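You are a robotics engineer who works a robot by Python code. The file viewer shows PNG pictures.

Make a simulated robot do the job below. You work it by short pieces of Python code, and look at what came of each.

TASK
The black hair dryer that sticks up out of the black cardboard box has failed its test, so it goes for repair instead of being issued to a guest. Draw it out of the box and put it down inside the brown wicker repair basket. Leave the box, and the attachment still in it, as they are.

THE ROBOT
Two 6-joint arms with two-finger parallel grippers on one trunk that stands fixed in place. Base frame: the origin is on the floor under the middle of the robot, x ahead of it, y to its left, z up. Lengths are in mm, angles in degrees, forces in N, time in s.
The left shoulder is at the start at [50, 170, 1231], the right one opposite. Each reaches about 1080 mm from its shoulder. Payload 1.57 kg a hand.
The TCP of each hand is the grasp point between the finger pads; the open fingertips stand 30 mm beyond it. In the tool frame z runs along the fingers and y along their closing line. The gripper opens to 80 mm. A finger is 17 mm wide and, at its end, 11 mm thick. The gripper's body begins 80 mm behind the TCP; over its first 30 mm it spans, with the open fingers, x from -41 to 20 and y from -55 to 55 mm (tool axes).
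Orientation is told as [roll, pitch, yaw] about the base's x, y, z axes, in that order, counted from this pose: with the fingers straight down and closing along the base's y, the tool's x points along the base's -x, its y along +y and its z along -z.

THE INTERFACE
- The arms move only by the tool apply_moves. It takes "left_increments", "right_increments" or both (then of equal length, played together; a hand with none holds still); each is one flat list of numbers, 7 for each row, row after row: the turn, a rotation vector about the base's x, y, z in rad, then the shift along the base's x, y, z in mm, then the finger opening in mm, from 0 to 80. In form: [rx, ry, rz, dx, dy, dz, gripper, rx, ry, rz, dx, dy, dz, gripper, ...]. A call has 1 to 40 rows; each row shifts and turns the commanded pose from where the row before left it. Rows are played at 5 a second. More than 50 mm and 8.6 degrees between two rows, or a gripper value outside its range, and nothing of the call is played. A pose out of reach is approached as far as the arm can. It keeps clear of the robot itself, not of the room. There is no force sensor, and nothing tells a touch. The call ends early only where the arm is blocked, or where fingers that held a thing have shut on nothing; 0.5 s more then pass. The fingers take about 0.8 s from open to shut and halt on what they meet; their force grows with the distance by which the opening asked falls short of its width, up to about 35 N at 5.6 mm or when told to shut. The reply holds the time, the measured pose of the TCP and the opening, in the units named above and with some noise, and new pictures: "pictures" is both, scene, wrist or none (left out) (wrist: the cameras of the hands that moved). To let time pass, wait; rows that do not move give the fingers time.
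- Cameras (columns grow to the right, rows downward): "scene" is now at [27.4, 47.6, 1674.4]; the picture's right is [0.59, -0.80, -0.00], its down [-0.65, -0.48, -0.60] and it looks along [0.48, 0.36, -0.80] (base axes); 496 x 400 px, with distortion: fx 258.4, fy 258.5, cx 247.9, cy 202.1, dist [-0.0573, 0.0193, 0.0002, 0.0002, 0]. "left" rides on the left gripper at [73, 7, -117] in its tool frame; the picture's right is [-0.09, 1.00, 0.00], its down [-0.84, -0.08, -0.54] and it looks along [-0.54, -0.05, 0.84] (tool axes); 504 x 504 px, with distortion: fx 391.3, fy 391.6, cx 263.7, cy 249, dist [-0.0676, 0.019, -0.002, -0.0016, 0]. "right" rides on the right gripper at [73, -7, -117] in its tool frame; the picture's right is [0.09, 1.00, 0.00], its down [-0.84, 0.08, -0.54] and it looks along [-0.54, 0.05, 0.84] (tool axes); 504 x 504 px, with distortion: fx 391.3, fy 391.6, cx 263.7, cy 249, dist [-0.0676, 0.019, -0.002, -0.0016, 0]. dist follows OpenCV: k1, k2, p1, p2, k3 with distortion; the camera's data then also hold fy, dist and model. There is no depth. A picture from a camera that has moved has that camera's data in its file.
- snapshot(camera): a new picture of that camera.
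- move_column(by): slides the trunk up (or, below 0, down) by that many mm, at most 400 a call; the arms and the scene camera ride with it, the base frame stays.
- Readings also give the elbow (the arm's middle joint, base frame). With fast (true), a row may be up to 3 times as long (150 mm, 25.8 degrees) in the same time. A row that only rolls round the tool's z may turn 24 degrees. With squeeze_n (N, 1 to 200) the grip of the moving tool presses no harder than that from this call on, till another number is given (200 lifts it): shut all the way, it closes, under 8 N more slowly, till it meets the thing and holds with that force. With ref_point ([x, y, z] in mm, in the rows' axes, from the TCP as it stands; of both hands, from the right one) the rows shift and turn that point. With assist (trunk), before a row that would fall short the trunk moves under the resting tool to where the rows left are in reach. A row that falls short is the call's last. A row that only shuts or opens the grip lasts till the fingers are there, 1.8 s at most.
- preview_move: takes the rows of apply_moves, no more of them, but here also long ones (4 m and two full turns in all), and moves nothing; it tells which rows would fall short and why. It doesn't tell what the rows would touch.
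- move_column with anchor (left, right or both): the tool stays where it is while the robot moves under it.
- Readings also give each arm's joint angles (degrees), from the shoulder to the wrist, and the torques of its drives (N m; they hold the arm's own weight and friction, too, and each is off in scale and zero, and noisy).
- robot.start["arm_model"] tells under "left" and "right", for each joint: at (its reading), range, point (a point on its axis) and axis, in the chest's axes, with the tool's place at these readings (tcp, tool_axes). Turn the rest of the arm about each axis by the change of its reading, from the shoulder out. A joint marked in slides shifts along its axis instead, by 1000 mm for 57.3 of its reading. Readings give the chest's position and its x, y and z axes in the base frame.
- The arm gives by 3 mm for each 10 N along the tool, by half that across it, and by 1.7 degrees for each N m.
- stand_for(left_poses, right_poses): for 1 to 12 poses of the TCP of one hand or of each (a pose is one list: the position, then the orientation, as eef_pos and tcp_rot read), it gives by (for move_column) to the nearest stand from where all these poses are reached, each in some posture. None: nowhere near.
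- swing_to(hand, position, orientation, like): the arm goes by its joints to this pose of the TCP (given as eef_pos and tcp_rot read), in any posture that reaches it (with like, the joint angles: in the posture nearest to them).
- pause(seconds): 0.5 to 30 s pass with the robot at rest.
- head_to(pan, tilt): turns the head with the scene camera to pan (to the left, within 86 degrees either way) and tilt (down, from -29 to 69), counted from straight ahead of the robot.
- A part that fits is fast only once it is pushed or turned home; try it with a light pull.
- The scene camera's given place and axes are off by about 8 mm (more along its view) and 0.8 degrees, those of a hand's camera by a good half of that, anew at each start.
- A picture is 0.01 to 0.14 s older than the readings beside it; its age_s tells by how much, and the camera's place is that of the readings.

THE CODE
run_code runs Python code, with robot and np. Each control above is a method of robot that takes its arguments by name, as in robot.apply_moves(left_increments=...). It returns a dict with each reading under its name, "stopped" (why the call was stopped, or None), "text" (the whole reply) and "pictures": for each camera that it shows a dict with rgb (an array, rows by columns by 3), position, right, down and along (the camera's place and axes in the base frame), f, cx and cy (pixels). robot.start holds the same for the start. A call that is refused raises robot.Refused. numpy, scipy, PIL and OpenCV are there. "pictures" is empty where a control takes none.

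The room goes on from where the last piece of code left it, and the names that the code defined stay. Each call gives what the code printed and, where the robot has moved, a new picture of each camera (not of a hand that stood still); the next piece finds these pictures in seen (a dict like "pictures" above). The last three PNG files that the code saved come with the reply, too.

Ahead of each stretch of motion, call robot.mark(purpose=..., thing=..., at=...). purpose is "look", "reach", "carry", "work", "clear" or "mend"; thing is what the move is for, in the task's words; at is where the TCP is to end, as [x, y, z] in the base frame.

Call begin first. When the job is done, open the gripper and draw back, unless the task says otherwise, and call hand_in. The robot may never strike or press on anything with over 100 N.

Request:
begin()

```text
The code runs in /workdir/runs/start0.
clock: 0.0
left_eef_pos: [793.4, 168.9, 1008.9]
left_tcp_rot: [0.0, 0.1, 0.1]
left_width: 80.0
left_joint angles: [0.0, 0.0, 8.8, 10.8, 0.0, -90.0, 0.0]
left_joint torques: [-0.02, 0.07, -0.04, 0.14, 0.0, 0.0, 0.0]
left_elbow: [693.6, 168.6, 1232.6]
right_eef_pos: [792.8, -169.1, 1008.8]
right_tcp_rot: [0.0, 0.2, 0.0]
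right_width: 79.8
right_joint angles: [0.0, 0.0, 8.3, 11.3, 0.0, -90.0, 0.0]
right_joint torques: [-0.02, 0.13, -0.09, 0.19, -0.01, -0.05, 0.0]
right_elbow: [690.2, -172.5, 1230.0]
trunk travel left (down, up): [-736.0, 234.0]
chest position: [2.0, 0.1, 1230.2]
chest axes: [[1.0, 0.0, -0.0018], [0.0, 1.0, 0.0], [0.0018, 0.0, 1.0]]
head pan, tilt: [36.4, 53.2]
at 0 s; pictures: scene, right, left
```

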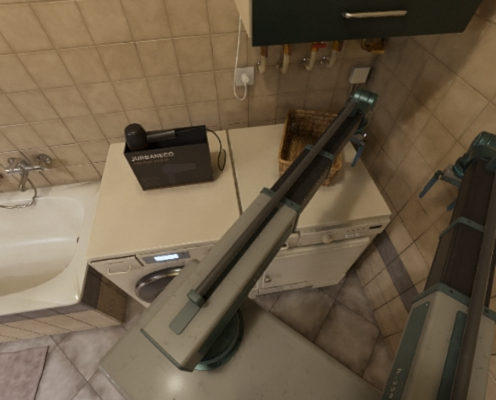

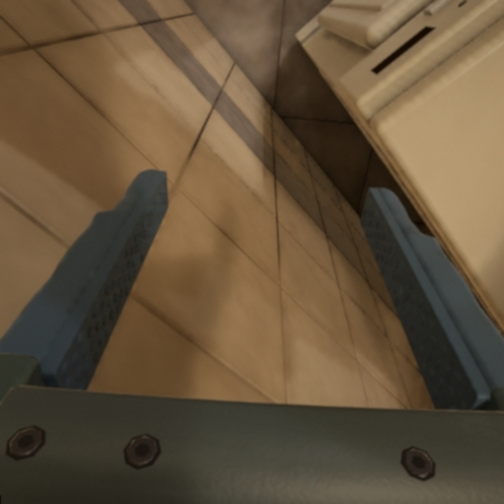

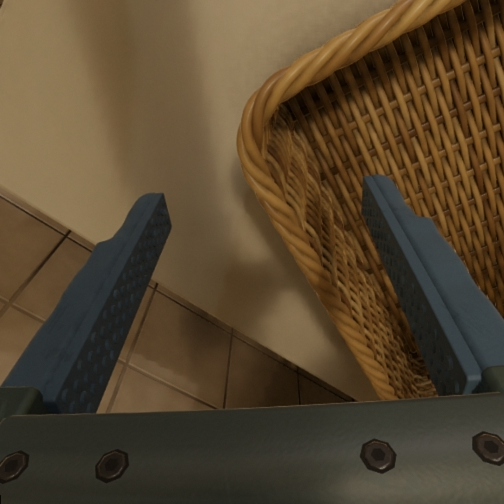

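```python
from PIL import Image
import cv2
S=robot.start
print(S.keys())
print(S['arm_model'])
for k,p in S['pictures'].items():
    print(k,{a:b for a,b in p.items() if a!='rgb'})
def crop(p,box,s,name):
    im=Image.fromarray(p['rgb']).crop(box)
    im=im.resize((im.width*s,im.height*s),Image.BICUBIC); im.save(name)
sc0=S['pictures']['scene']
crop(sc0,(100,100,250,210),7,'a.png')
crop(sc0,(230,40,420,240),5,'b.png')
```

```text
dict_keys(['stopped', 'text', 'clock', 'left_eef_pos', 'left_tcp_rot', 'left_width', 'left_joint angles', 'left_joint torques', 'left_elbow', 'right_eef_pos', 'right_tcp_rot', 'right_width', 'right_joint angles', 'right_joint torques', 'right_elbow', 'trunk travel left (down, up)', 'chest position', 'chest axes', 'head pan, tilt', 'pictures', 'arm_model'])
{'left': {'at': [0.0, 0.0, 8.77, 10.8, 0.0, -89.96, 0.0], 'range': [[-107.0, 107.0], [0.0, 0.0], [0.0, 14.0], [0.0, 14.0], [-164.0, 164.0], [-115.0, 115.0], [-172.0, 172.0]], 'point': [[48.0, 170.0, -109.2], [47.8, 170.0, 0.8], [480.9, 170.0, 1.6], [689.5, 170.0, 1.9], [689.5, 170.0, 1.9], [789.5, 170.0, 2.1], [789.6, 170.0, -62.9]], 'axis': [[-0.0018, 0.0, 1.0], [0.0, 0.0, 0.0], [1.0, 0.0, 0.0018], [1.0, 0.0, 0.0018], [-1.0, 0.0, -0.0018], [0.0, -1.0, -0.0001], [-0.0025, -0.0001, 1.0]], 'slides': [False, False, True, True, False, False, False], 'tcp': [790.0, 170.0, -217.9], 'tool_axes': [[-1.0, 0.0, -0.0025], [0.0, 1.0, 0.0001], [0.0025, 0.0001, -1.0]]}, 'right': {'at': [0.0, 0.01, 8.32, 11.26, 0.0, -89.96, 0.0], 'range': [[-107.0, 107.0], [0.0, 0.0], [0.0, 14.0], [0.0, 14.0], [-164.0, 164.0], [-115.0, 115.0], [-172.0, 172.0]], 'point': [[48.0, -170.0, -109.2], [47.8, -170.0, 0.8], [473.0, -170.0, 1.6], [689.5, -170.0, 1.9], [689.5, -170.0, 1.9], [789.5, -170.0, 2.1], [789.6, -170.0, -62.9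]], 'axis': [[0.0018, 0.0, -1.0], [0.0, 0.0, 0.0], [1.0, 0.0, 0.0018], [1.0, 0.0, 0.0018], [1.0, 0.0, 0.0018], [0.0, -1.0, 0.0], [0.0025, 0.0, -1.0]], 'slides': [False, False, True, True, False, False, False], 'tcp': [790.0, -170.0, -217.9], 'tool_axes': [[-1.0, 0.0001, -0.0025], [0.0001, 1.0, 0.0], [0.0025, 0.0, -1.0]]}}
scene {'position': array([  27.4,   47.6, 1674.4]), 'right': array([ 0.5939, -0.8045, -0.001 ]), 'down': array([-0.6457, -0.4759, -0.5972]), 'along': array([ 0.48  ,  0.3554, -0.8021]), 'f': 258.4, 'cx': 247.9, 'cy': 202.1, 'fy': 258.5, 'dist': array([-0.0573,  0.0193,  0.0002,  0.0002,  0.    ]), 'model': 'radial', 'age_s': 0.099}
right {'position': array([ 720.4, -176.7, 1125.5]), 'right': array([-0.0921,  0.9958, -0.0018]), 'down': array([0.8376, 0.0785, 0.5407]), 'along': array([ 0.5385,  0.0482, -0.8412]), 'f': 391.3, 'cx': 263.7, 'cy': 249.0, 'fy': 391.6, 'dist': array([-0.0676,  0.019 , -0.002 , -0.0016,  0.    ]), 'model': 'radial', 'age_s': 0.109}
left {'position': array([ 719.2,  176.8, 1126.7]), 'right': array([ 9.320e-02,  9.957e-01, -5.000e-04]), 'down': array([ 0.8378, -0.0782,  0.5404]), 'along': array([ 0.538 , -0.0508, -0.8414]), 'f': 391.3, 'cx': 263.7, 'cy': 249.0, 'fy': 391.6, 'dist': array([-0.0676,  0.019 , -0.002 , -0.0016,  0.    ]), 'model': 'radial', 'age_s': 0.1}
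at 0 s; pictures: a.png, b.png
```

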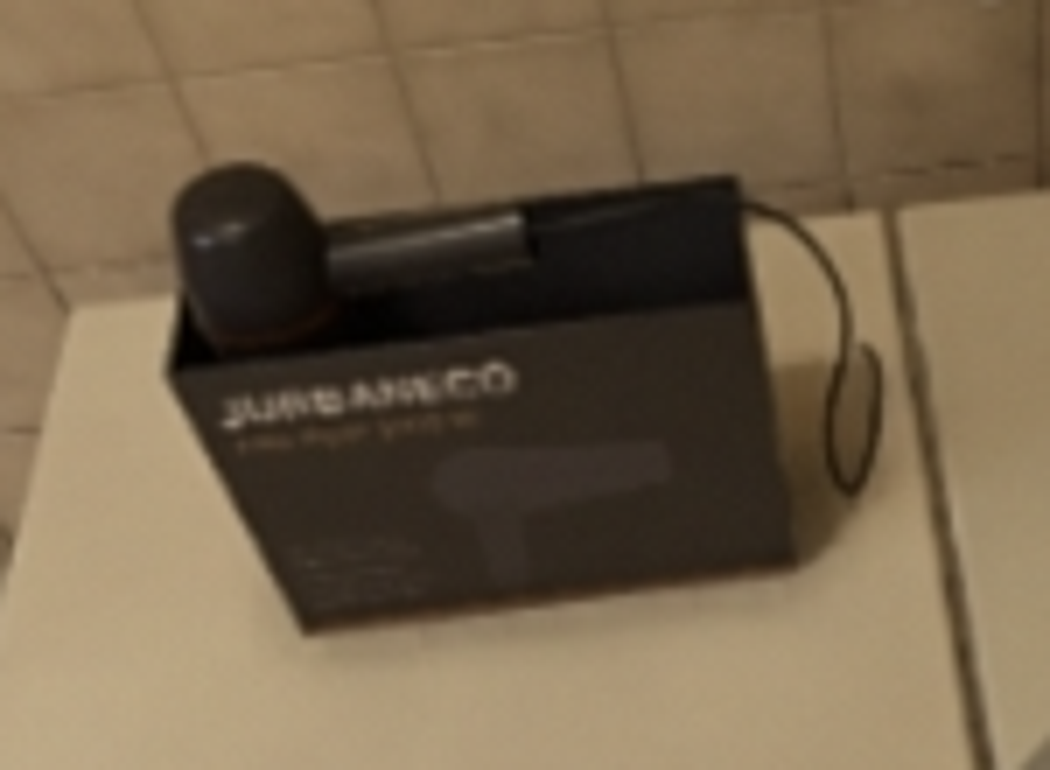

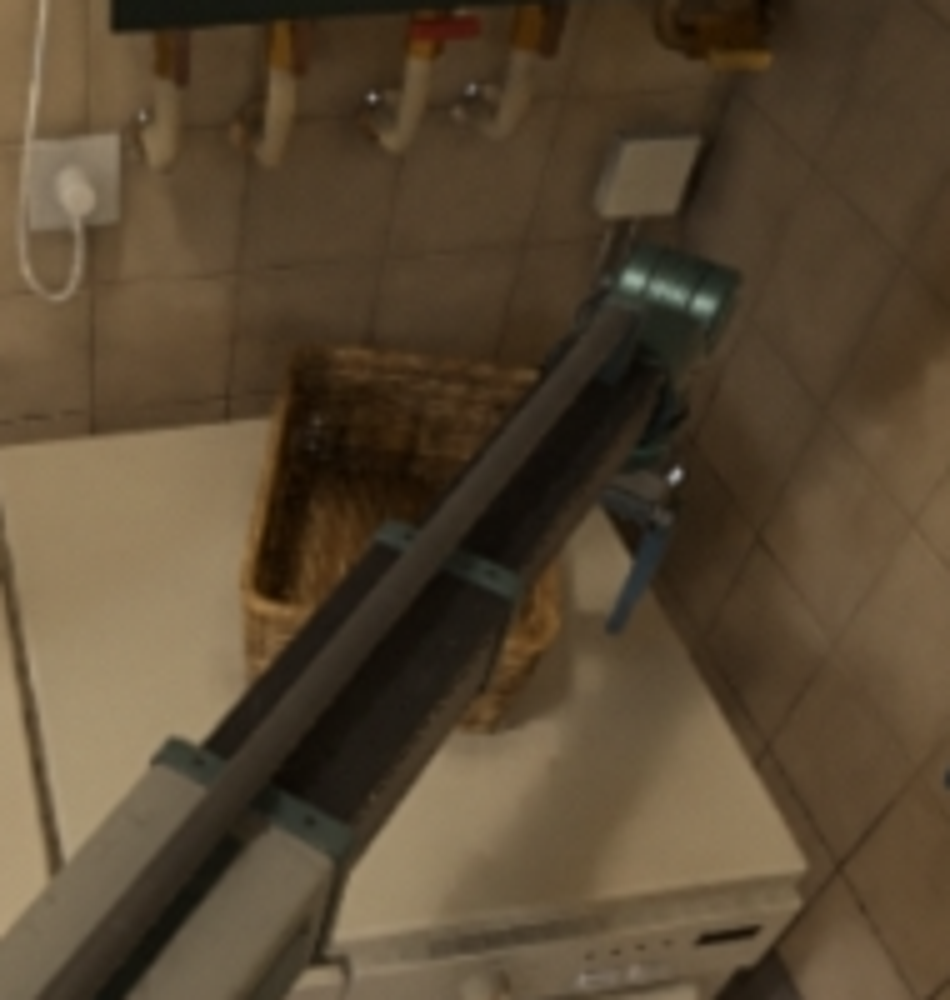

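```python
np.set_printoptions(precision=1,suppress=True)
def K(p): return np.array([[p['f'],0,p['cx']],[0,p['fy'],p['cy']],[0,0,1.]])
def ray(p,u,v):
    x,y=cv2.undistortPoints(np.array([[[u,v]]],float),K(p),np.array(p['dist'],float))[0,0]
    d=x*p['right']+y*p['down']+p['along']; return d/np.linalg.norm(d)
def atz(p,u,v,z):
    d=ray(p,u,v); return p['position']+d*(z-p['position'][2])/d[2]
def proj(p,P):
    P=np.atleast_2d(np.array(P,float))-p['position']
    Q=np.stack([P@p['right'],P@p['down'],P@p['along']],1)
    return cv2.projectPoints(Q,np.zeros(3),np.zeros(3),K(p),np.array(p['dist'],float))[0][:,0]
def tri(obs):
    A=np.zeros((3,3));b=np.zeros(3)
    for p,u,v in obs:
        d=ray(p,u,v);M=np.eye(3)-np.outer(d,d);A+=M;b+=M@p['position']
    X=np.linalg.solve(A,b)
    return X,[np.linalg.norm(np.cross(X-p['position'],ray(p,u,v))).round(1) for p,u,v in obs]
L0=S['pictures']['left'];R0=S['pictures']['right']
a=lambda u,v:(100+u/7-.5,100+v/7-.5)
b=lambda u,v:(230+u/5-.5,40+v/5-.5)
print('machine corner',tri([(sc0,*b(805,866)),(R0,375,125)]))
print('basket corner',tri([(sc0,*b(552,635)),(L0,255,115)]))
for n,uv in dict(boxBL=a(305,635),boxBR=a(795,568),mBL=a(75,305),mBM=a(890,208),mFR=b(805,866),mFL=(88,260),baskB=b(495,730)).items():
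    print(n,atz(sc0,*uv,850))
for z in (1030,1050,1070,1090):
    print(z,[atz(sc0,*a(*uv),z) for uv in [(168,375),(748,300),(738,178)]])
ims=[robot.snapshot(camera='scene')['pictures']['scene'] for i in range(8)]
sc0m=dict(ims[0]);sc0m['rgb']=(np.clip((np.mean([i['rgb'] for i in ims],0)/255)**0.6,0,1)*255).astype(np.uint8)
crop(sc0m,(100,100,250,210),7,'a.png')
crop(sc0m,(0,0,496,400),2,'b.png')
```

```text
machine corner (array([795.4, -78.9, 852.1]), [np.float64(15.8), np.float64(15.8)])
basket corner (array([ 747. ,  170.7, 1012.6]), [np.float64(1.0), np.float64(1.0)])
boxBL [311.5 800.7 850. ]
boxBR [524.4 599.4 850. ]
mBL [ 410.5 1170.6  850. ]
mBM [827.2 773.  850. ]
mFR [810.6 -67.5 850. ]
mFL [-11.  711.6 850. ]
baskB [791.5 192.  850. ]
1030 [array([ 322.2,  836. , 1030. ]), array([ 546.2,  626.5, 1030. ]), array([ 622.3,  703.1, 1030. ])]
1050 [array([ 313.1,  811.6, 1050. ]), array([ 530.1,  608.5, 1050. ]), array([ 603.9,  682.8, 1050. ])]
1070 [array([ 303.9,  787.1, 1070. ]), array([ 514. ,  590.6, 1070. ]), array([ 585.4,  662.4, 1070. ])]
1090 [array([ 294.8,  762.6, 1090. ]), array([ 497.9,  572.6, 1090. ]), array([ 566.9,  642.1, 1090. ])]
at 0 s; pictures: a.png, b.png
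```

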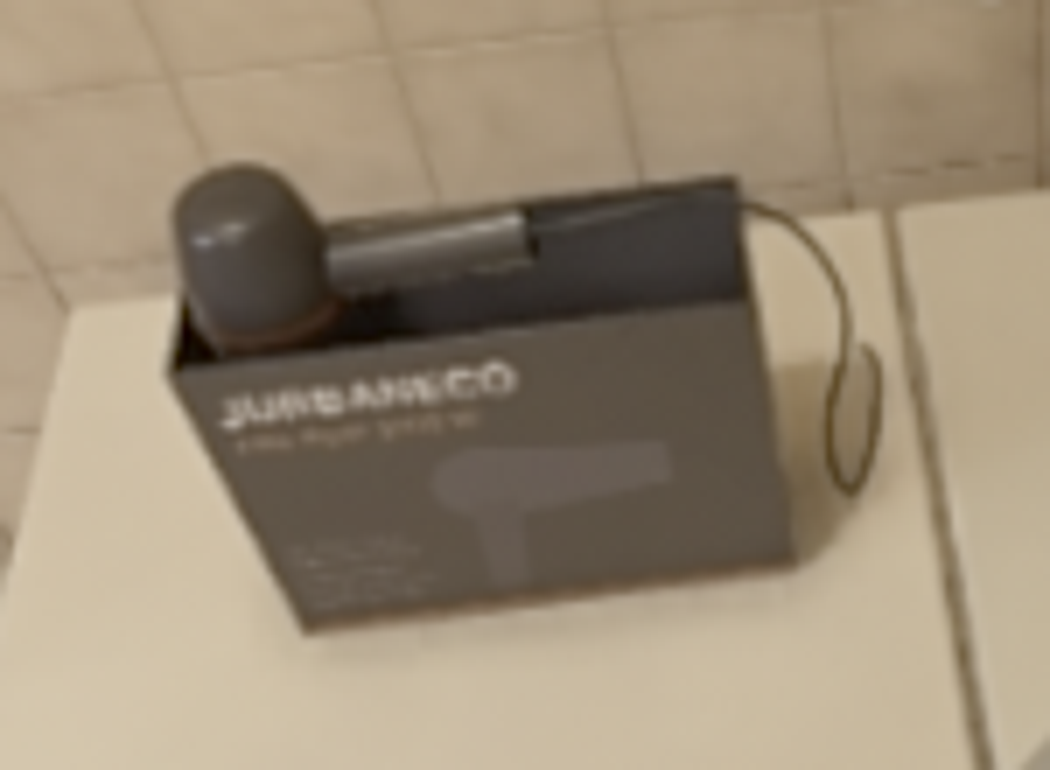

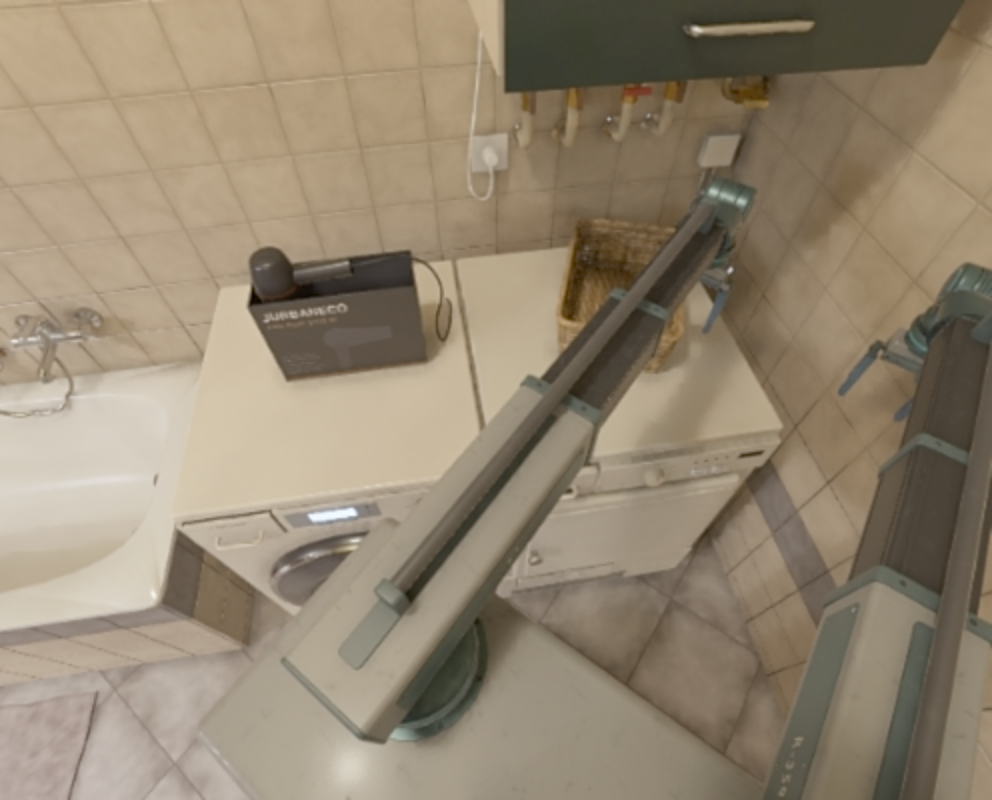

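```python
p1=atz(sc0,*a(75,305),850);p2=atz(sc0,*b(270,418),850)
m=(p2-p1);m/=np.linalg.norm(m);n=np.array([-m[1],m[0],0]);print(m*100,n*100,n@p1)
def atn(p,u,v,D):
    d=ray(p,u,v); return p['position']+d*(D-n@p['position'])/(n@d)
mn=lambda P:np.array([m@P,n@P,P[2]])
for D in (1130,1160,1200):
    c=atn(sc0,240,15,D);print(D,mn(c),mn(atz(sc0,252,45,c[2])),mn(atz(sc0,464,32,c[2])))
    print('  pipes',mn(atn(sc0,*b(160,168),D-50)),mn(atn(sc0,*b(400,150),D-50)))
for z in (950,975,1000):
    print(z,[mn(atz(sc0,*b(*uv),z)) for uv in [(298,350),(250,590),(552,640),(540,372)]])
    print('  L',[mn(atz(L0,*uv,z)) for uv in [(255,115),(440,0),(390,395)]])
print(mn(np.array([50,170,0])))
crop(sc0m,(260,90,380,200),8,'a.png')
crop(sc0m,(215,0,400,110),5,'b.png')
crop(L0,(0,0,504,504),2,'c.png')
```

```text
[ 72.3 -69.1   0. ] [69.1 72.3  0. ] 1129.975892128047
1130 [ 144.9 1130.  1348. ] [ 140.5  866.2 1348. ] [ 863.8  868.7 1348. ]
  pipes [ 221.8 1080.  1150.2] [ 428.5 1080.  1149.3]
1160 [ 149.3 1160.  1338.9] [ 144.7  888.9 1338.9] [ 888.3  891.4 1338.9]
  pipes [ 228.7 1110.  1134.9] [ 441.4 1110.  1133.9]
1200 [ 155.1 1200.  1326.7] [ 150.4  919.1 1326.7] [ 920.8  921.7 1326.7]
  pipes [ 237.9 1150.  1114.5] [ 458.6 1150.  1113.5]
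950 [array([ 369.8, 1098.9,  950. ]), array([242.2, 783.2, 950. ]), array([462.4, 689.2, 950. ]), array([ 589. , 1027.4,  950. ])]
  L [array([434.2, 648.3, 950. ]), array([353.7, 677.6, 950. ]), array([528.7, 844.6, 950. ])]
975 [array([ 356.6, 1062.8,  975. ]), array([233.4, 758. , 975. ]), array([446. , 667.2, 975. ]), array([568.2, 993.8, 975. ])]
  L [array([429.1, 645. , 975. ]), array([359.9, 670.1, 975. ]), array([510.2, 813.5, 975. ])]
1000 [array([ 343.4, 1026.8, 1000. ]), array([ 224.6,  732.8, 1000. ]), array([ 429.6,  645.3, 1000. ]), array([ 547.4,  960.2, 1000. ])]
  L [array([ 423.9,  641.6, 1000. ]), array([ 366.2,  662.6, 1000. ]), array([ 491.7,  782.3, 1000. ])]
[-81.3 157.5   0. ]
at 0 s; pictures: a.png, b.png, c.png
```

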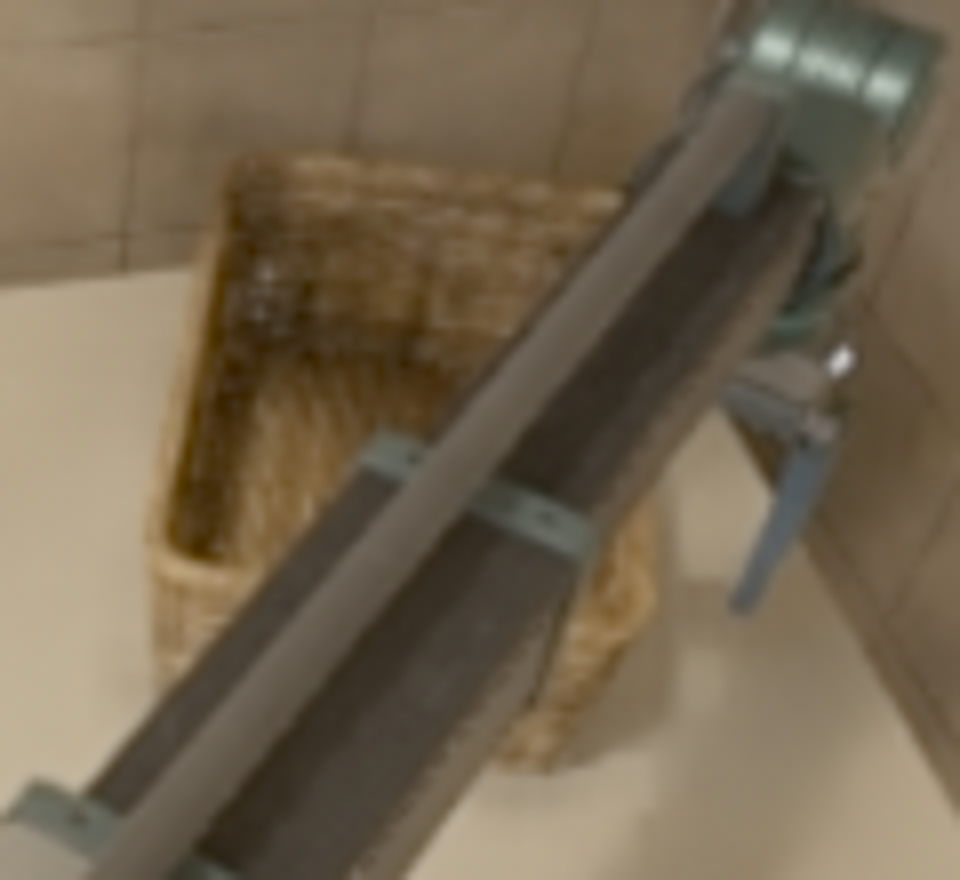

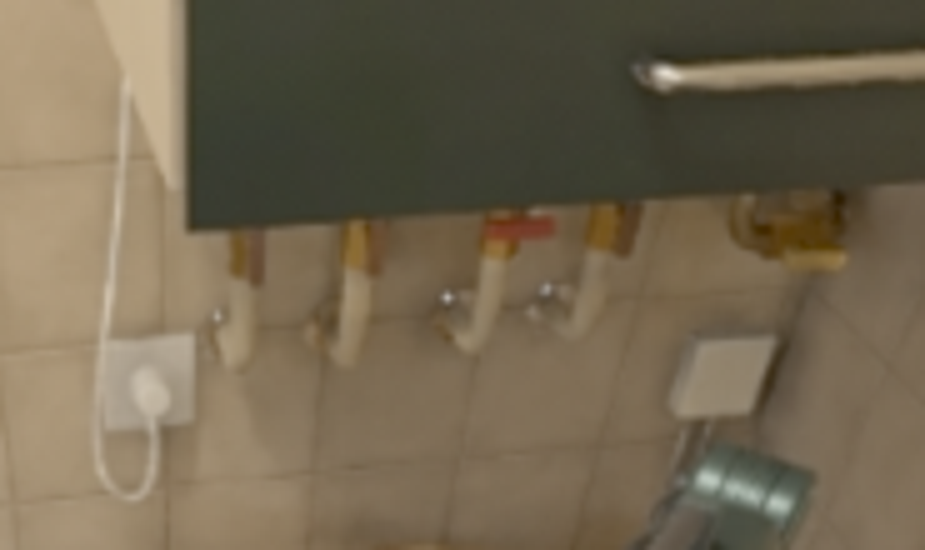

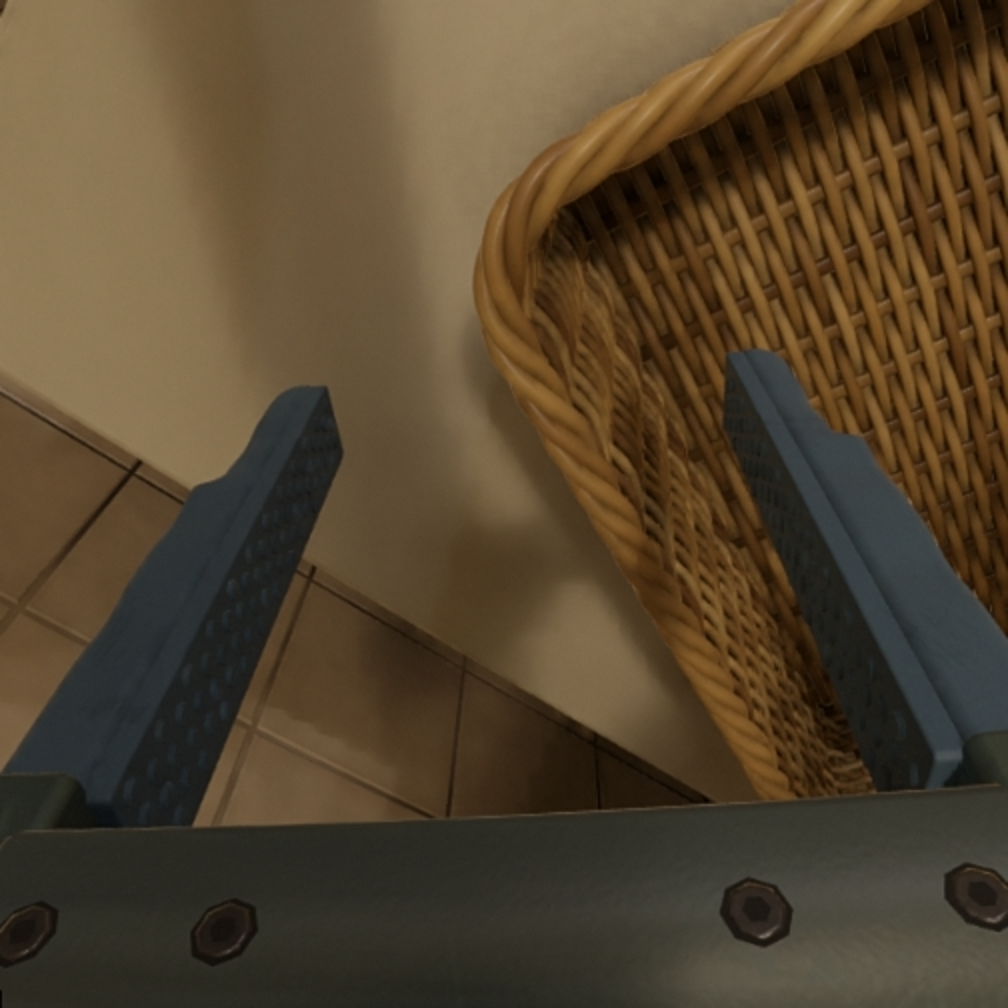

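```python
for rows in ([0,0,0,0,0,30,80],[0,0,0,0,0,100,80],[0,0,0,0,0,200,80],[0,0,0,0,0,300,80],[0,0,0,0,0,30,80]*9):
    print(robot.preview_move(left_increments=rows)['text'],'\n')
print(mn(atz(L0,0,190,850)),mn(atz(L0,350,400,850)))
print(mn(atz(R0,275,110,0)),mn(atz(R0,195,15,0)))
```

```text
left hand would fall short: row 1 (row 1: the arm can't take that pose from this posture; short by 30.0 mm and 0.0 degrees; no clear posture reaches the last pose from here; it does with the tool turned by [-30.0, 0.0, 0.0] degrees about the base axes; with assist the robot looks for a place from which the rows are in reach) 

left hand would fall short: row 1 (row 1: the arm can't take that pose from this posture; short by 101.0 mm and 0.0 degrees; the last pose is in reach with the trunk moved by 100.0 mm; with assist the robot looks for a place from which the rows are in reach) 

left hand would fall short: row 1 (row 1: the arm can't take that pose from this posture; short by 201.0 mm and 0.0 degrees; the last pose is in reach with the trunk moved by 200.0 mm; with assist the robot looks for a place from which the rows are in reach) 

left hand would fall short: row 1 (row 1: the arm can't take that pose from this posture; short by 301.0 mm and 0.0 degrees; no clear posture reaches the last pose from here; with assist the robot looks for a place from which the rows are in reach) 

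left hand would fall short: row 1, 2, 3, 4, 5, 6, 7, 8, 9 (row 1: the arm can't take that pose from this posture; short by 30.0 mm and 0.0 degrees; no clear posture reaches the last pose from here; with assist the robot looks for a place from which the rows are in reach) 

[623.  538.5 850. ] [636.8 939.  850. ]
[792.1 586.5   0. ] [791.8 275.8   0. ]
at 0 s; pictures: scene
```

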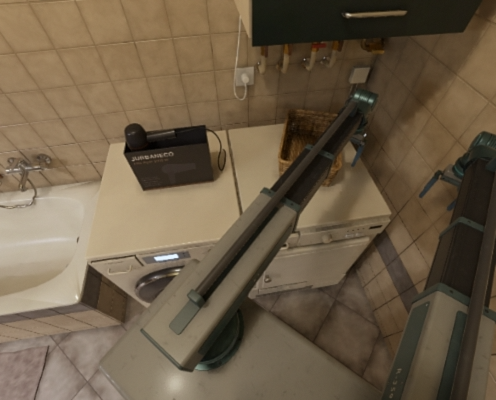

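```python
def avg(cam,N=6,g=0.65):
    ims=[robot.snapshot(camera=cam)['pictures'][cam] for i in range(N)]
    p=dict(ims[-1]);p['rgb']=(np.clip((np.mean([i['rgb'] for i in ims],0)/255)**g,0,1)*255).astype(np.uint8)
    for k in ('position','right','down','along'): p[k]=np.mean([i[k] for i in ims],0)
    return p
L0m=avg('left');R0m=avg('right')
robot.mark(purpose='reach',thing='black hair dryer',at=[793,169,1099])
r=robot.move_column(by=90);print(r['text'])
sc1=avg('scene');L1=avg('left');R1=avg('right')
crop(sc1,(100,110,250,220),7,'a.png');crop(sc1,(0,0,496,400),2,'b.png');crop(L1,(0,0,504,504),2,'c.png')
```

```text
clock: 1.6
left_eef_pos: [794.2, 169.6, 1098.3]
left_tcp_rot: [0.0, 0.1, 0.1]
left_width: 80.0
left_joint angles: [0.0, 0.0, 8.8, 10.8, 0.0, -90.0, 0.0]
left_joint torques: [-0.02, 0.05, -0.53, -0.4, -0.02, -0.01, 0.0]
left_elbow: [691.5, 170.4, 1321.1]
right_eef_pos: [793.6, -170.6, 1097.8]
right_tcp_rot: [0.0, 0.2, 0.0]
right_width: 79.8
right_joint angles: [0.0, 0.0, 8.3, 11.3, 0.0, -90.0, 0.0]
right_joint torques: [0.01, 0.1, -0.09, -0.48, 0.0, -0.04, 0.0]
right_elbow: [692.7, -168.6, 1320.2]
trunk travel left (down, up): [-826.0, 144.0]
chest position: [2.7, -0.3, 1320.0]
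chest axes: [[1.0, 0.0, -0.0019], [0.0, 1.0, 0.0], [0.0019, 0.0, 1.0]]
head pan, tilt: [36.4, 53.2]
at 2 s; pictures: scene, right, left, a.png, b.png, c.png
```

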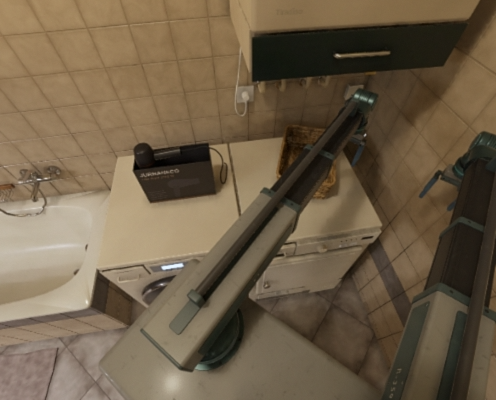

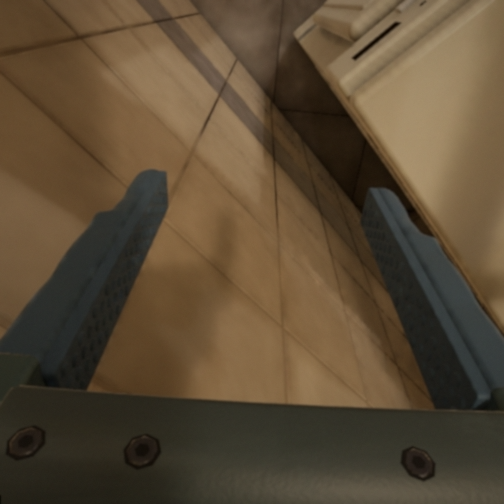

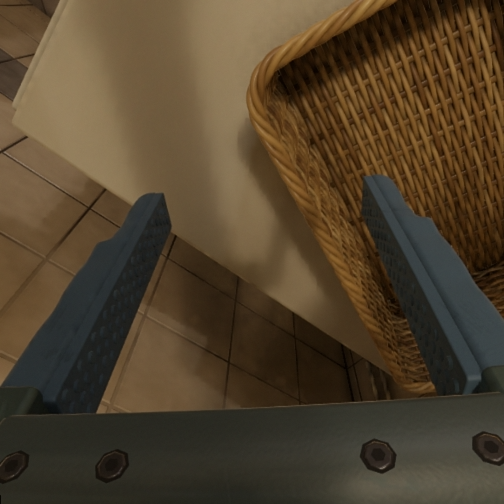

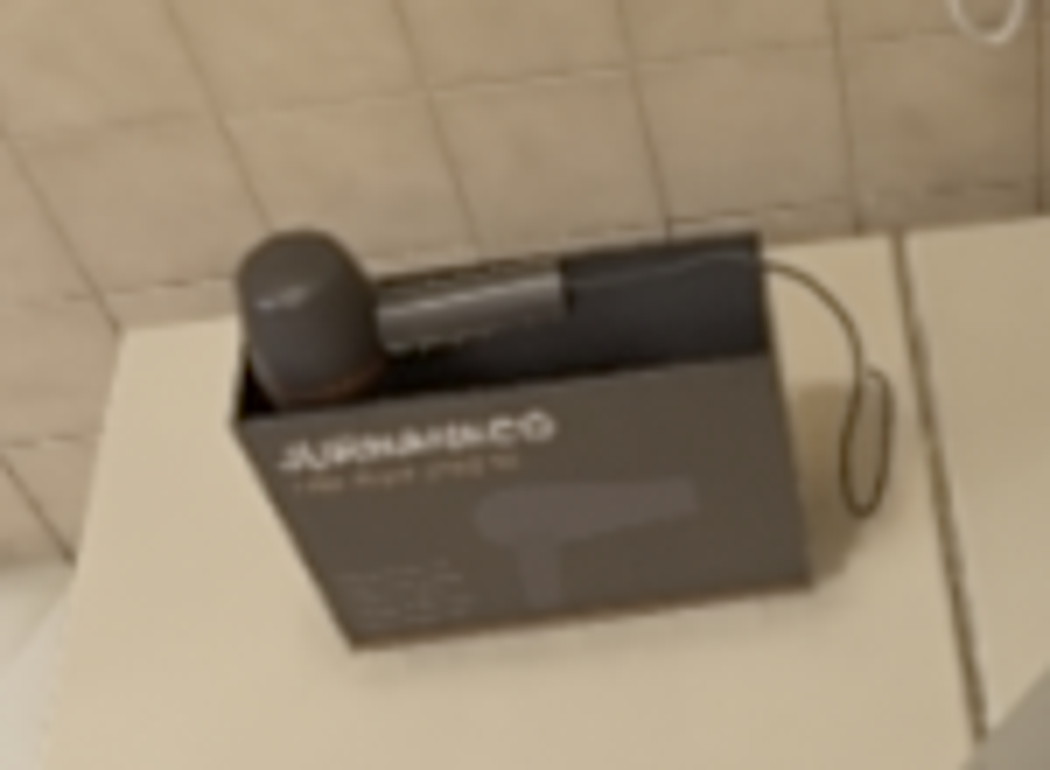

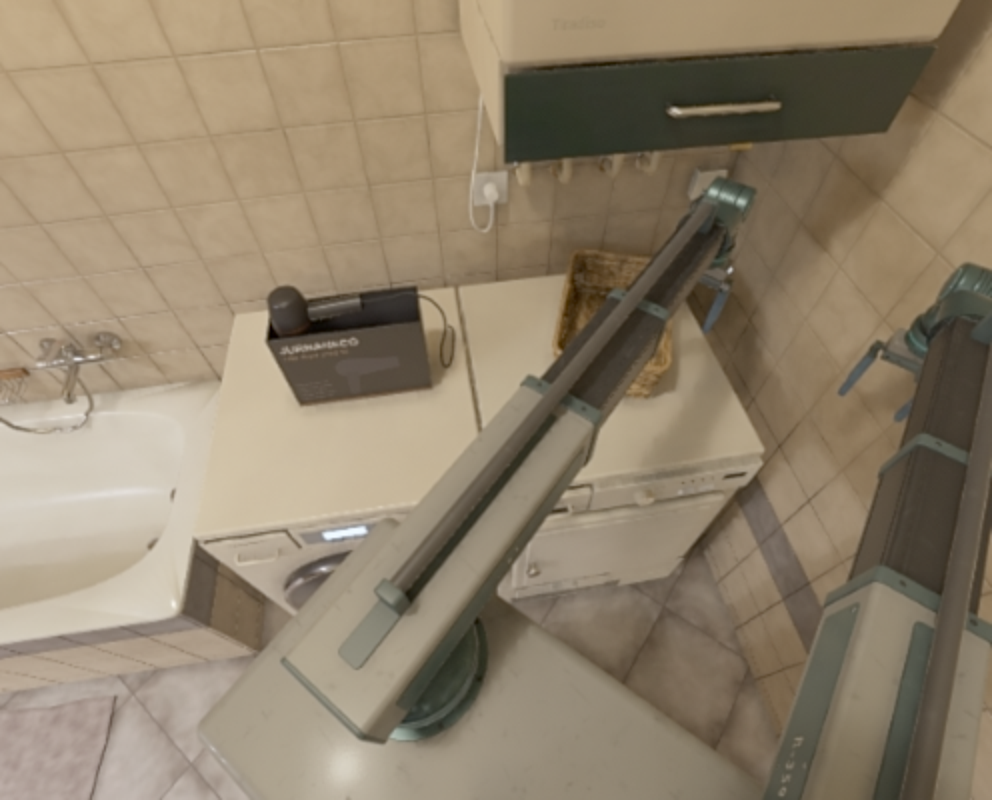

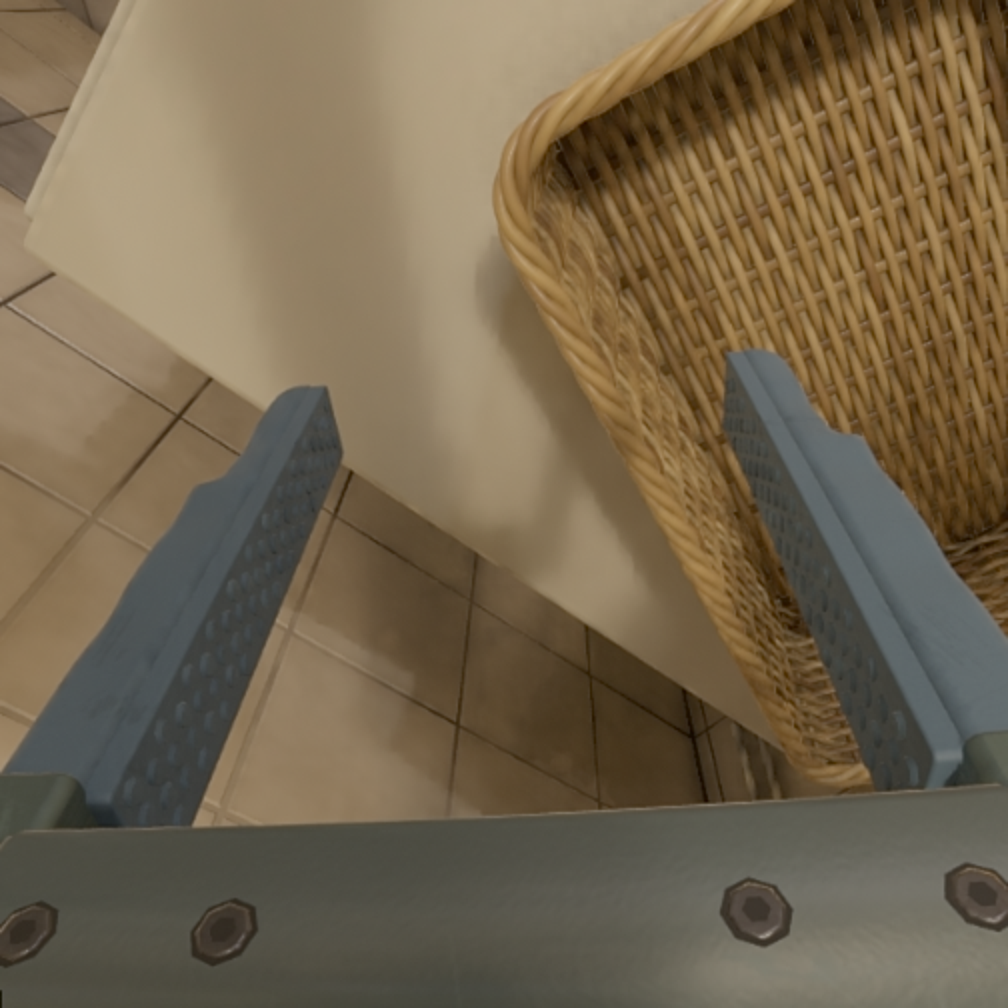

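```python
a1=lambda u,v:(100+u/7-.5,110+v/7-.5)
h=lambda u,v:(u/2-.5,v/2-.5)
def T(name,obs):
    X,e=tri(obs);print(name,X,mn(X),[float(x) for x in e]);return X
T('boilL',[(sc0m,*h(505,91)),(sc1,*h(505,163))])
T('boilR',[(sc0m,*h(927,63)),(sc1,*h(886,131))])
T('boilhandle',[(sc0m,*h(692,30)),(sc1,*h(674,112))])
for nme,u0,u1 in [('bBL',(305,635),(352,650)),('bBR',(795,568),(811,586)),('bTL',(168,375),(232,420)),('bTR',(748,300),(770,353)),('bTRb',(738,178),(759,232)),('hend',(527,237),(562,293)),('hroot',(330,265),(380,320)),('top',(243,162),(300,230)),('loop',(851,493),(862,516)),('cend',(863,345),(872,370))]:
    T(nme,[(sc0m,*a(*u0)),(sc1,*a1(*u1))])
T('mFR',[(sc0m,*h(782,428)),(sc1,*h(763,452)),(L1,*h(25,245))])
T('baskFL',[(sc0m,*h(579,220)),(sc1,*h(575,251))])
for z in (940,955,970,985):
    print(z,[mn(atz(L0m,*h(*uv),z)) for uv in [(510,225),(860,0),(790,795)]],[mn(atz(L1,*h(*uv),z)) for uv in [(522,150),(750,0),(815,770)]])
```

```text
boilL [ 565.6  432.4 1413.3] [ 110.3  703.4 1413.3] [0.6, 0.6]
boilR [ 984.1   38.8 1415.2] [ 684.8  707.8 1415.2] [0.6, 0.6]
boilhandle [ 706.   272.2 1473. ] [ 322.5  684.5 1473. ] [1.5, 1.5]
bBL [325.  833.1 814.1] [-340.5  826.9  814.1] [1.1, 1.1]
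bBR [549.6 626.6 808.8] [-35.4 832.7 808.8] [0.6, 0.6]
bTL [ 327.9  847.  1020.7] [-348.   839.  1020.7] [1.5, 1.5]
bTR [ 537.2  615.5 1041.8] [ -36.7  816.2 1041.8] [0.6, 0.6]
bTRb [ 608.9  687.6 1044.9] [ -34.6  917.8 1044.9] [0.5, 0.5]
hend [ 492.6  732.7 1057.5] [-149.9  870.1 1057.5] [0.2, 0.2]
hroot [ 414.4  800.5 1058.5] [-253.3  865.1 1058.5] [0.5, 0.5]
top [ 402.7  825.9 1120. ] [-279.3  875.3 1120. ] [0.2, 0.2]
loop [598.9 618.7 840.7] [  5.7 861.1 840.7] [0.0, 0.0]
cend [709.7 701.4 841.2] [ 28.7 997.4 841.2] [0.2, 0.2]
mFR [790.8 -64.3 864.7] [616.3 499.7 864.7] [2.6, 3.4, 5.9]
baskFL [1024.8  538.4  951.2] [ 369.1 1097.2  951.2] [0.5, 0.5]
940 [array([435.3, 648.6, 940. ]), array([353.8, 677. , 940. ]), array([535.7, 861.8, 940. ])] [array([431.9, 648. , 940. ]), array([354.8, 675.5, 940. ]), array([578. , 967.5, 940. ])]
955 [array([432.3, 646.7, 955. ]), array([357.4, 672.8, 955. ]), array([524.6, 842.7, 955. ])] [array([430.1, 646.7, 955. ]), array([357.2, 672.7, 955. ]), array([568.3, 948.9, 955. ])]
970 [array([429.3, 644.8, 970. ]), array([360.9, 668.6, 970. ]), array([513.5, 823.7, 970. ])] [array([428.3, 645.4, 970. ]), array([359.6, 669.9, 970. ]), array([558.5, 930.2, 970. ])]
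985 [array([426.3, 642.9, 985. ]), array([364.5, 664.4, 985. ]), array([502.5, 804.6, 985. ])] [array([426.5, 644.2, 985. ]), array([362. , 667.2, 985. ]), array([548.8, 911.5, 985. ])]
at 2 s; pictures: none, as the robot has not moved
```

```python
from scipy.spatial.transform import Rotation as Rot
from scipy.optimize import least_squares
RB=np.diag([-1.,1,-1]);Z=np.array([0,0,1.])
rv=lambda ax,deg:Rot.from_rotvec(np.array(ax,float)/np.linalg.norm(ax)*np.radians(deg)).as_matrix()
def pose(r): return np.array(r['left_eef_pos']),Rot.from_euler('xyz',r['left_tcp_rot'],degrees=True).as_matrix()@RB
def fk(q,r):
    C=np.array(r['chest axes']).T;c=np.array(r['chest position'])
    A=rv(Z,q[0]);R=A@rv([-1,0,0],q[2])@rv([0,-1,0],q[3]+90)@rv(Z,q[4])@RB
    W=np.array([50.5,170,c[2]+0.7])+A@np.array([q[1],0,0])
    return W+220*R[:,2],R
def qof(r):
    j=r['left_joint angles'];return np.array([j[0],400+(j[2]+j[3])*1000/57.3,j[4],j[5],j[6]])
def ik(xy,R,r,q0):
    f=lambda q:np.r_[fk(q,r)[0][:2]-xy[:2],200*Rot.from_matrix(fk(q,r)[1]@R.T).as_rotvec()]
    return least_squares(f,q0).x
def rows_from(poses,g):
    out=[];g=np.broadcast_to(g,(len(poses)-1,))
    for (p0,R0_),(p1,R1_),w in zip(poses[:-1],poses[1:],g):
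        out+=list(Rot.from_matrix(R1_@R0_.T).as_rotvec())+list(p1-p0)+[w]
    A=np.array(out).reshape(-1,7);print('max step',np.degrees(np.linalg.norm(A[:,:3],axis=1)).max().round(1),np.linalg.norm(A[:,3:6],axis=1).max().round(1))
    return [float(x) for x in out]
def ease(N,k=3):
    v=np.minimum(1,np.minimum(np.arange(1,N+1),np.arange(N,0,-1))/(k+1));return np.r_[0,np.cumsum(v)/v.sum()]
P=lambda a_,b_,z=0:a_*m+b_*n+z*Z
def Rg(th,xdir):
    x=np.array(xdir)/np.linalg.norm(xdir);nn=np.cross(x,Z);nn/=np.linalg.norm(nn);dn=np.cross(x,nn)
    z=np.sin(np.radians(th))*nn+np.cos(np.radians(th))*dn
    return np.stack([x,np.cross(z,x),z],1)
q0=qof(r);print(fk(q0,r)[0],pose(r)[0])
q1=ik(P(-235,785),Rg(58,-m),r,[55,450,0,-35,-90]);print(q1,mn(fk(q1,r)[0]),Rg(58,-m)[:,2]*100)
rows=rows_from([fk(q0+(q1-q0)*s,r) for s in ease(21)],np.linspace(80,64,21))
print(robot.preview_move(left_increments=rows)['text'])
for s in ease(21)[::3]: print(mn(fk(q0+(q1-q0)*s,r)[0]))
```

```text
[ 792.6  170.  1100.7] [ 794.2  169.6 1098.3]
[  65.6  466.8   27.8  -36.8 -123.4] [-235.   785.  1204.1] [ 58.6  61.3 -53. ]
max step 5.8 42.9
every row is in reach
[ 455.7  670.4 1100.7]
[ 407.3  708.9 1101.5]
[ 302.6  772.3 1108.2]
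[ 188.9  816.2 1121.1]
[  68.6  838.4 1139.7]
[ -54.8  836.7 1163. ]
[-176.6  808.9 1189.8]
[-235.   785.  1204.1]
at 2 s; pictures: scene
```

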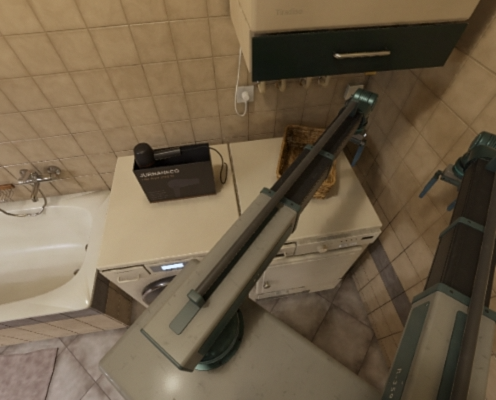

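```python
robot.mark(purpose='reach',thing='black hair dryer',at=[float(x) for x in fk(q1,r)[0]])
r=robot.apply_moves(left_increments=rows);print(r['text'])
sc2=avg('scene');L2=avg('left')
crop(sc2,(260,105,380,215),8,'a.png');crop(L2,(0,0,504,504),2,'c.png')
```

```text
clock: 7.4
left_eef_pos: [373.2, 730.7, 1203.1]
left_tcp_rot: [57.9, 0.0, -43.6]
left_width: 63.0
left_joint angles: [65.6, 0.0, 1.1, 2.7, 27.8, -36.8, -123.3]
left_joint torques: [0.32, 0.03, 0.41, 0.27, 0.27, 0.61, -0.05]
left_elbow: [199.7, 505.0, 1318.0]
right_eef_pos: [792.9, -169.1, 1099.1]
right_tcp_rot: [0.0, 0.2, 0.0]
right_width: 79.8
right_joint angles: [0.0, 0.0, 8.3, 11.3, 0.0, -90.1, 0.0]
right_joint torques: [0.02, 0.1, 0.06, -0.06, 0.0, -0.04, 0.0]
right_elbow: [692.7, -168.6, 1320.2]
left joints allow a turn about the tool's z of: [50.0, -290.0]
trunk travel left (down, up): [-826.0, 144.0]
chest position: [1.2, 0.4, 1320.3]
chest axes: [[1.0, 0.0, -0.001], [0.0, 1.0, -0.0006], [0.001, 0.0006, 1.0]]
head pan, tilt: [36.4, 53.2]
at 7 s; pictures: scene, left, a.png, c.png
```

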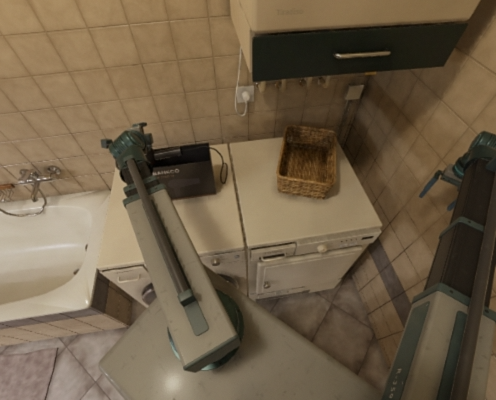

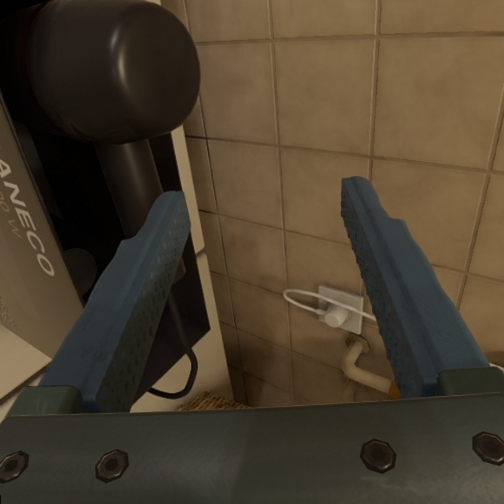

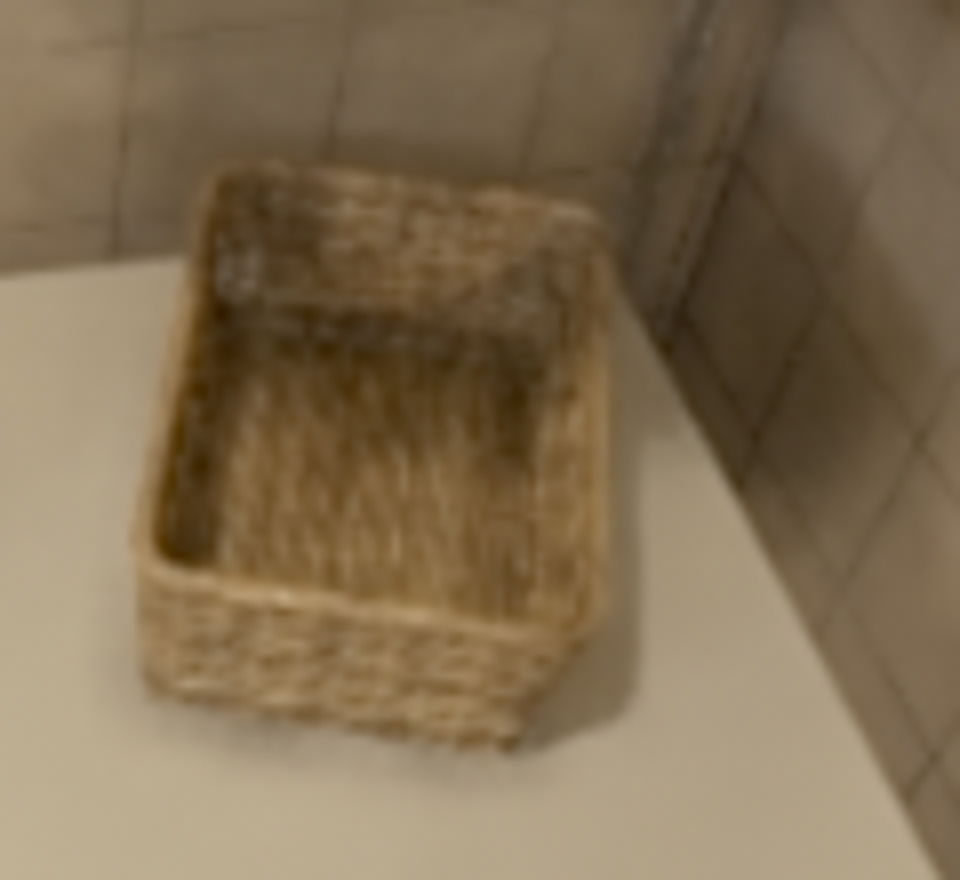

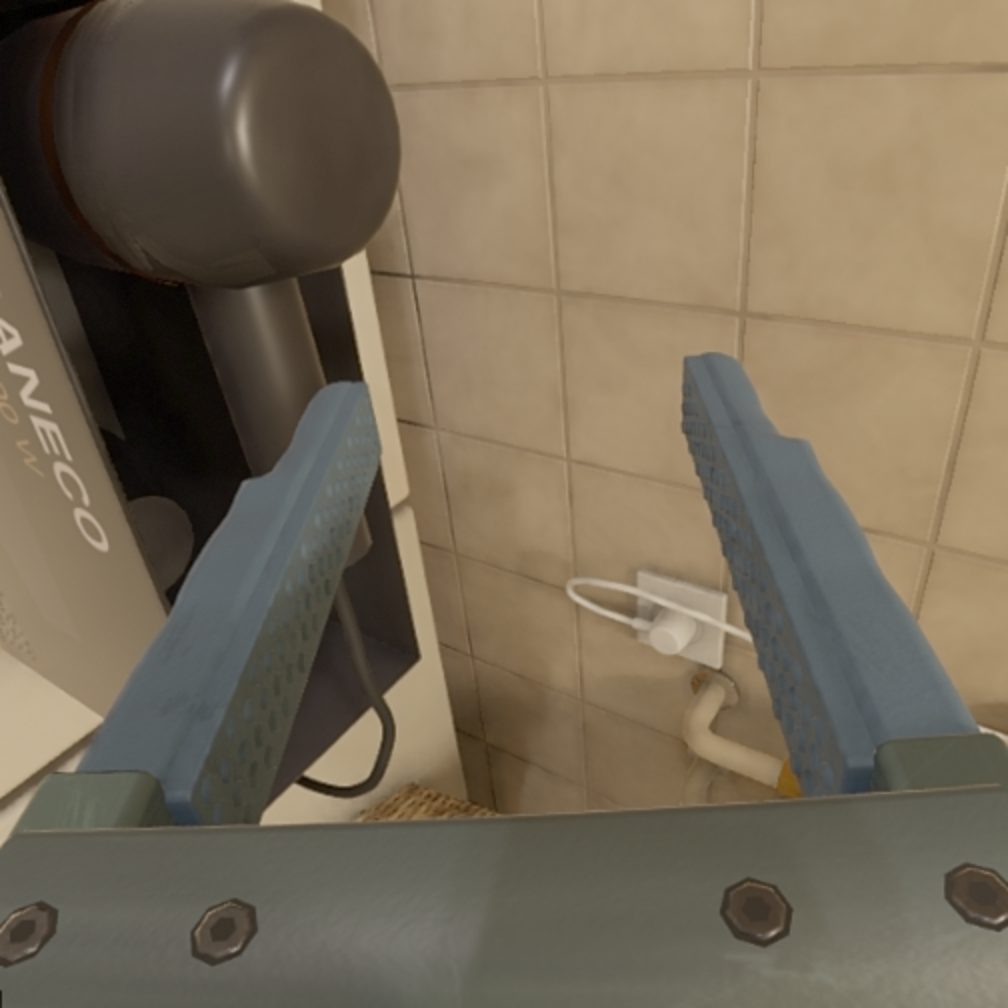

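```python
T('bTRb',[(sc0m,*a(738,178)),(sc1,*a1(759,232)),(L2,*h(420,659))])
T('bBR',[(sc0m,*a(795,568)),(sc1,*a1(811,586)),(L2,*h(0,648))])
T('O',[(sc0m,*a(500,380)),(sc1,*a1(538,426)),(L2,*h(90,530))])
T('plug',[(sc0m,*b(75,192)),(sc1,*h(490,192)),(L2,*h(667,638))])
T('gap',[(sc0m,*a(890,208)),(sc1,*a1(897,232)),(L2,*h(410,502))])
T('cordrim',[(sc0m,*a(742,204)),(sc1,*a1(762,264)),(L2,*h(377,702))])
def plane(p,u1,u2):
    N=np.cross(ray(p,*u1),ray(p,*u2));N/=np.linalg.norm(N);return N,N@p['position']
def line_at(pl,mm):
    A=np.array([x[0] for x in pl]+[m*10]);bb=np.array([x[1] for x in pl]+[mm*10]);return mn(np.linalg.lstsq(A,bb,rcond=None)[0])
rim=[plane(sc0m,a(168,375),a(748,300)),plane(sc1,a1(232,420),a1(770,353)),plane(L2,h(0,180),h(168,612))]
print('front rim',[line_at(rim,x) for x in (-330,-230,-35)])
hd=[plane(sc0m,a(335,263),a(527,237)),plane(sc1,a1(385,319),a1(562,293)),plane(L2,h(244,290),h(272,390))]
print('handle',[line_at(hd,x) for x in (-250,-200,-150)])
c8=lambda u,v:(260+u/8-.5,105+v/8-.5)
print('rim',[mn(atz(sc2,*c8(*uv),960)) for uv in [(208,160),(605,212),(600,642),(135,565)]])
print('bot',[mn(atz(sc2,*c8(*uv),855)) for uv in [(145,690),(520,752),(225,335),(545,375)]])
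L2b=avg('left',8,0.45);crop(L2b,(0,0,252,300),4,'c.png')
```

```text
bTRb [ 591.4  669.6 1058.8] [ -34.8  892.7 1058.8] [3.6, 5.6, 9.1]
bBR [515.8 595.3 854.3] [-38.2 786.7 854.3] [5.2, 8.3, 13.5]
O [ 419.   687.2 1030.6] [-171.6  786.3 1030.6] [3.2, 5.4, 8.5]
plug [ 924.2  727.5 1083.5] [ 165.8 1164.4 1083.5] [7.4, 10.7, 18.1]
gap [816.4 764.9 852.8] [  62.  1117.   852.8] [6.0, 8.4, 14.5]
cordrim [ 569.2  647.  1061.8] [ -35.3  861.  1061.8] [6.4, 5.5, 11.9]
front rim [array([-330. ,  779.3, 1073.4]), array([-230. ,  773.4, 1078.9]), array([ -35. ,  761.8, 1089.7])]
handle [array([-250. ,  813.1, 1100.7]), array([-200. ,  810.3, 1104.1]), array([-150. ,  807.5, 1107.5])]
rim [array([ 358.3, 1091.7,  960. ]), array([ 588.2, 1001.7,  960. ]), array([454.2, 670.3, 960. ]), array([230.6, 762.8, 960. ])]
bot [array([245.4, 761. , 855. ]), array([441.1, 682. , 855. ]), array([ 369.6, 1044.5,  855. ]), array([564.8, 972.9, 855. ])]
at 7 s; pictures: c.png
```

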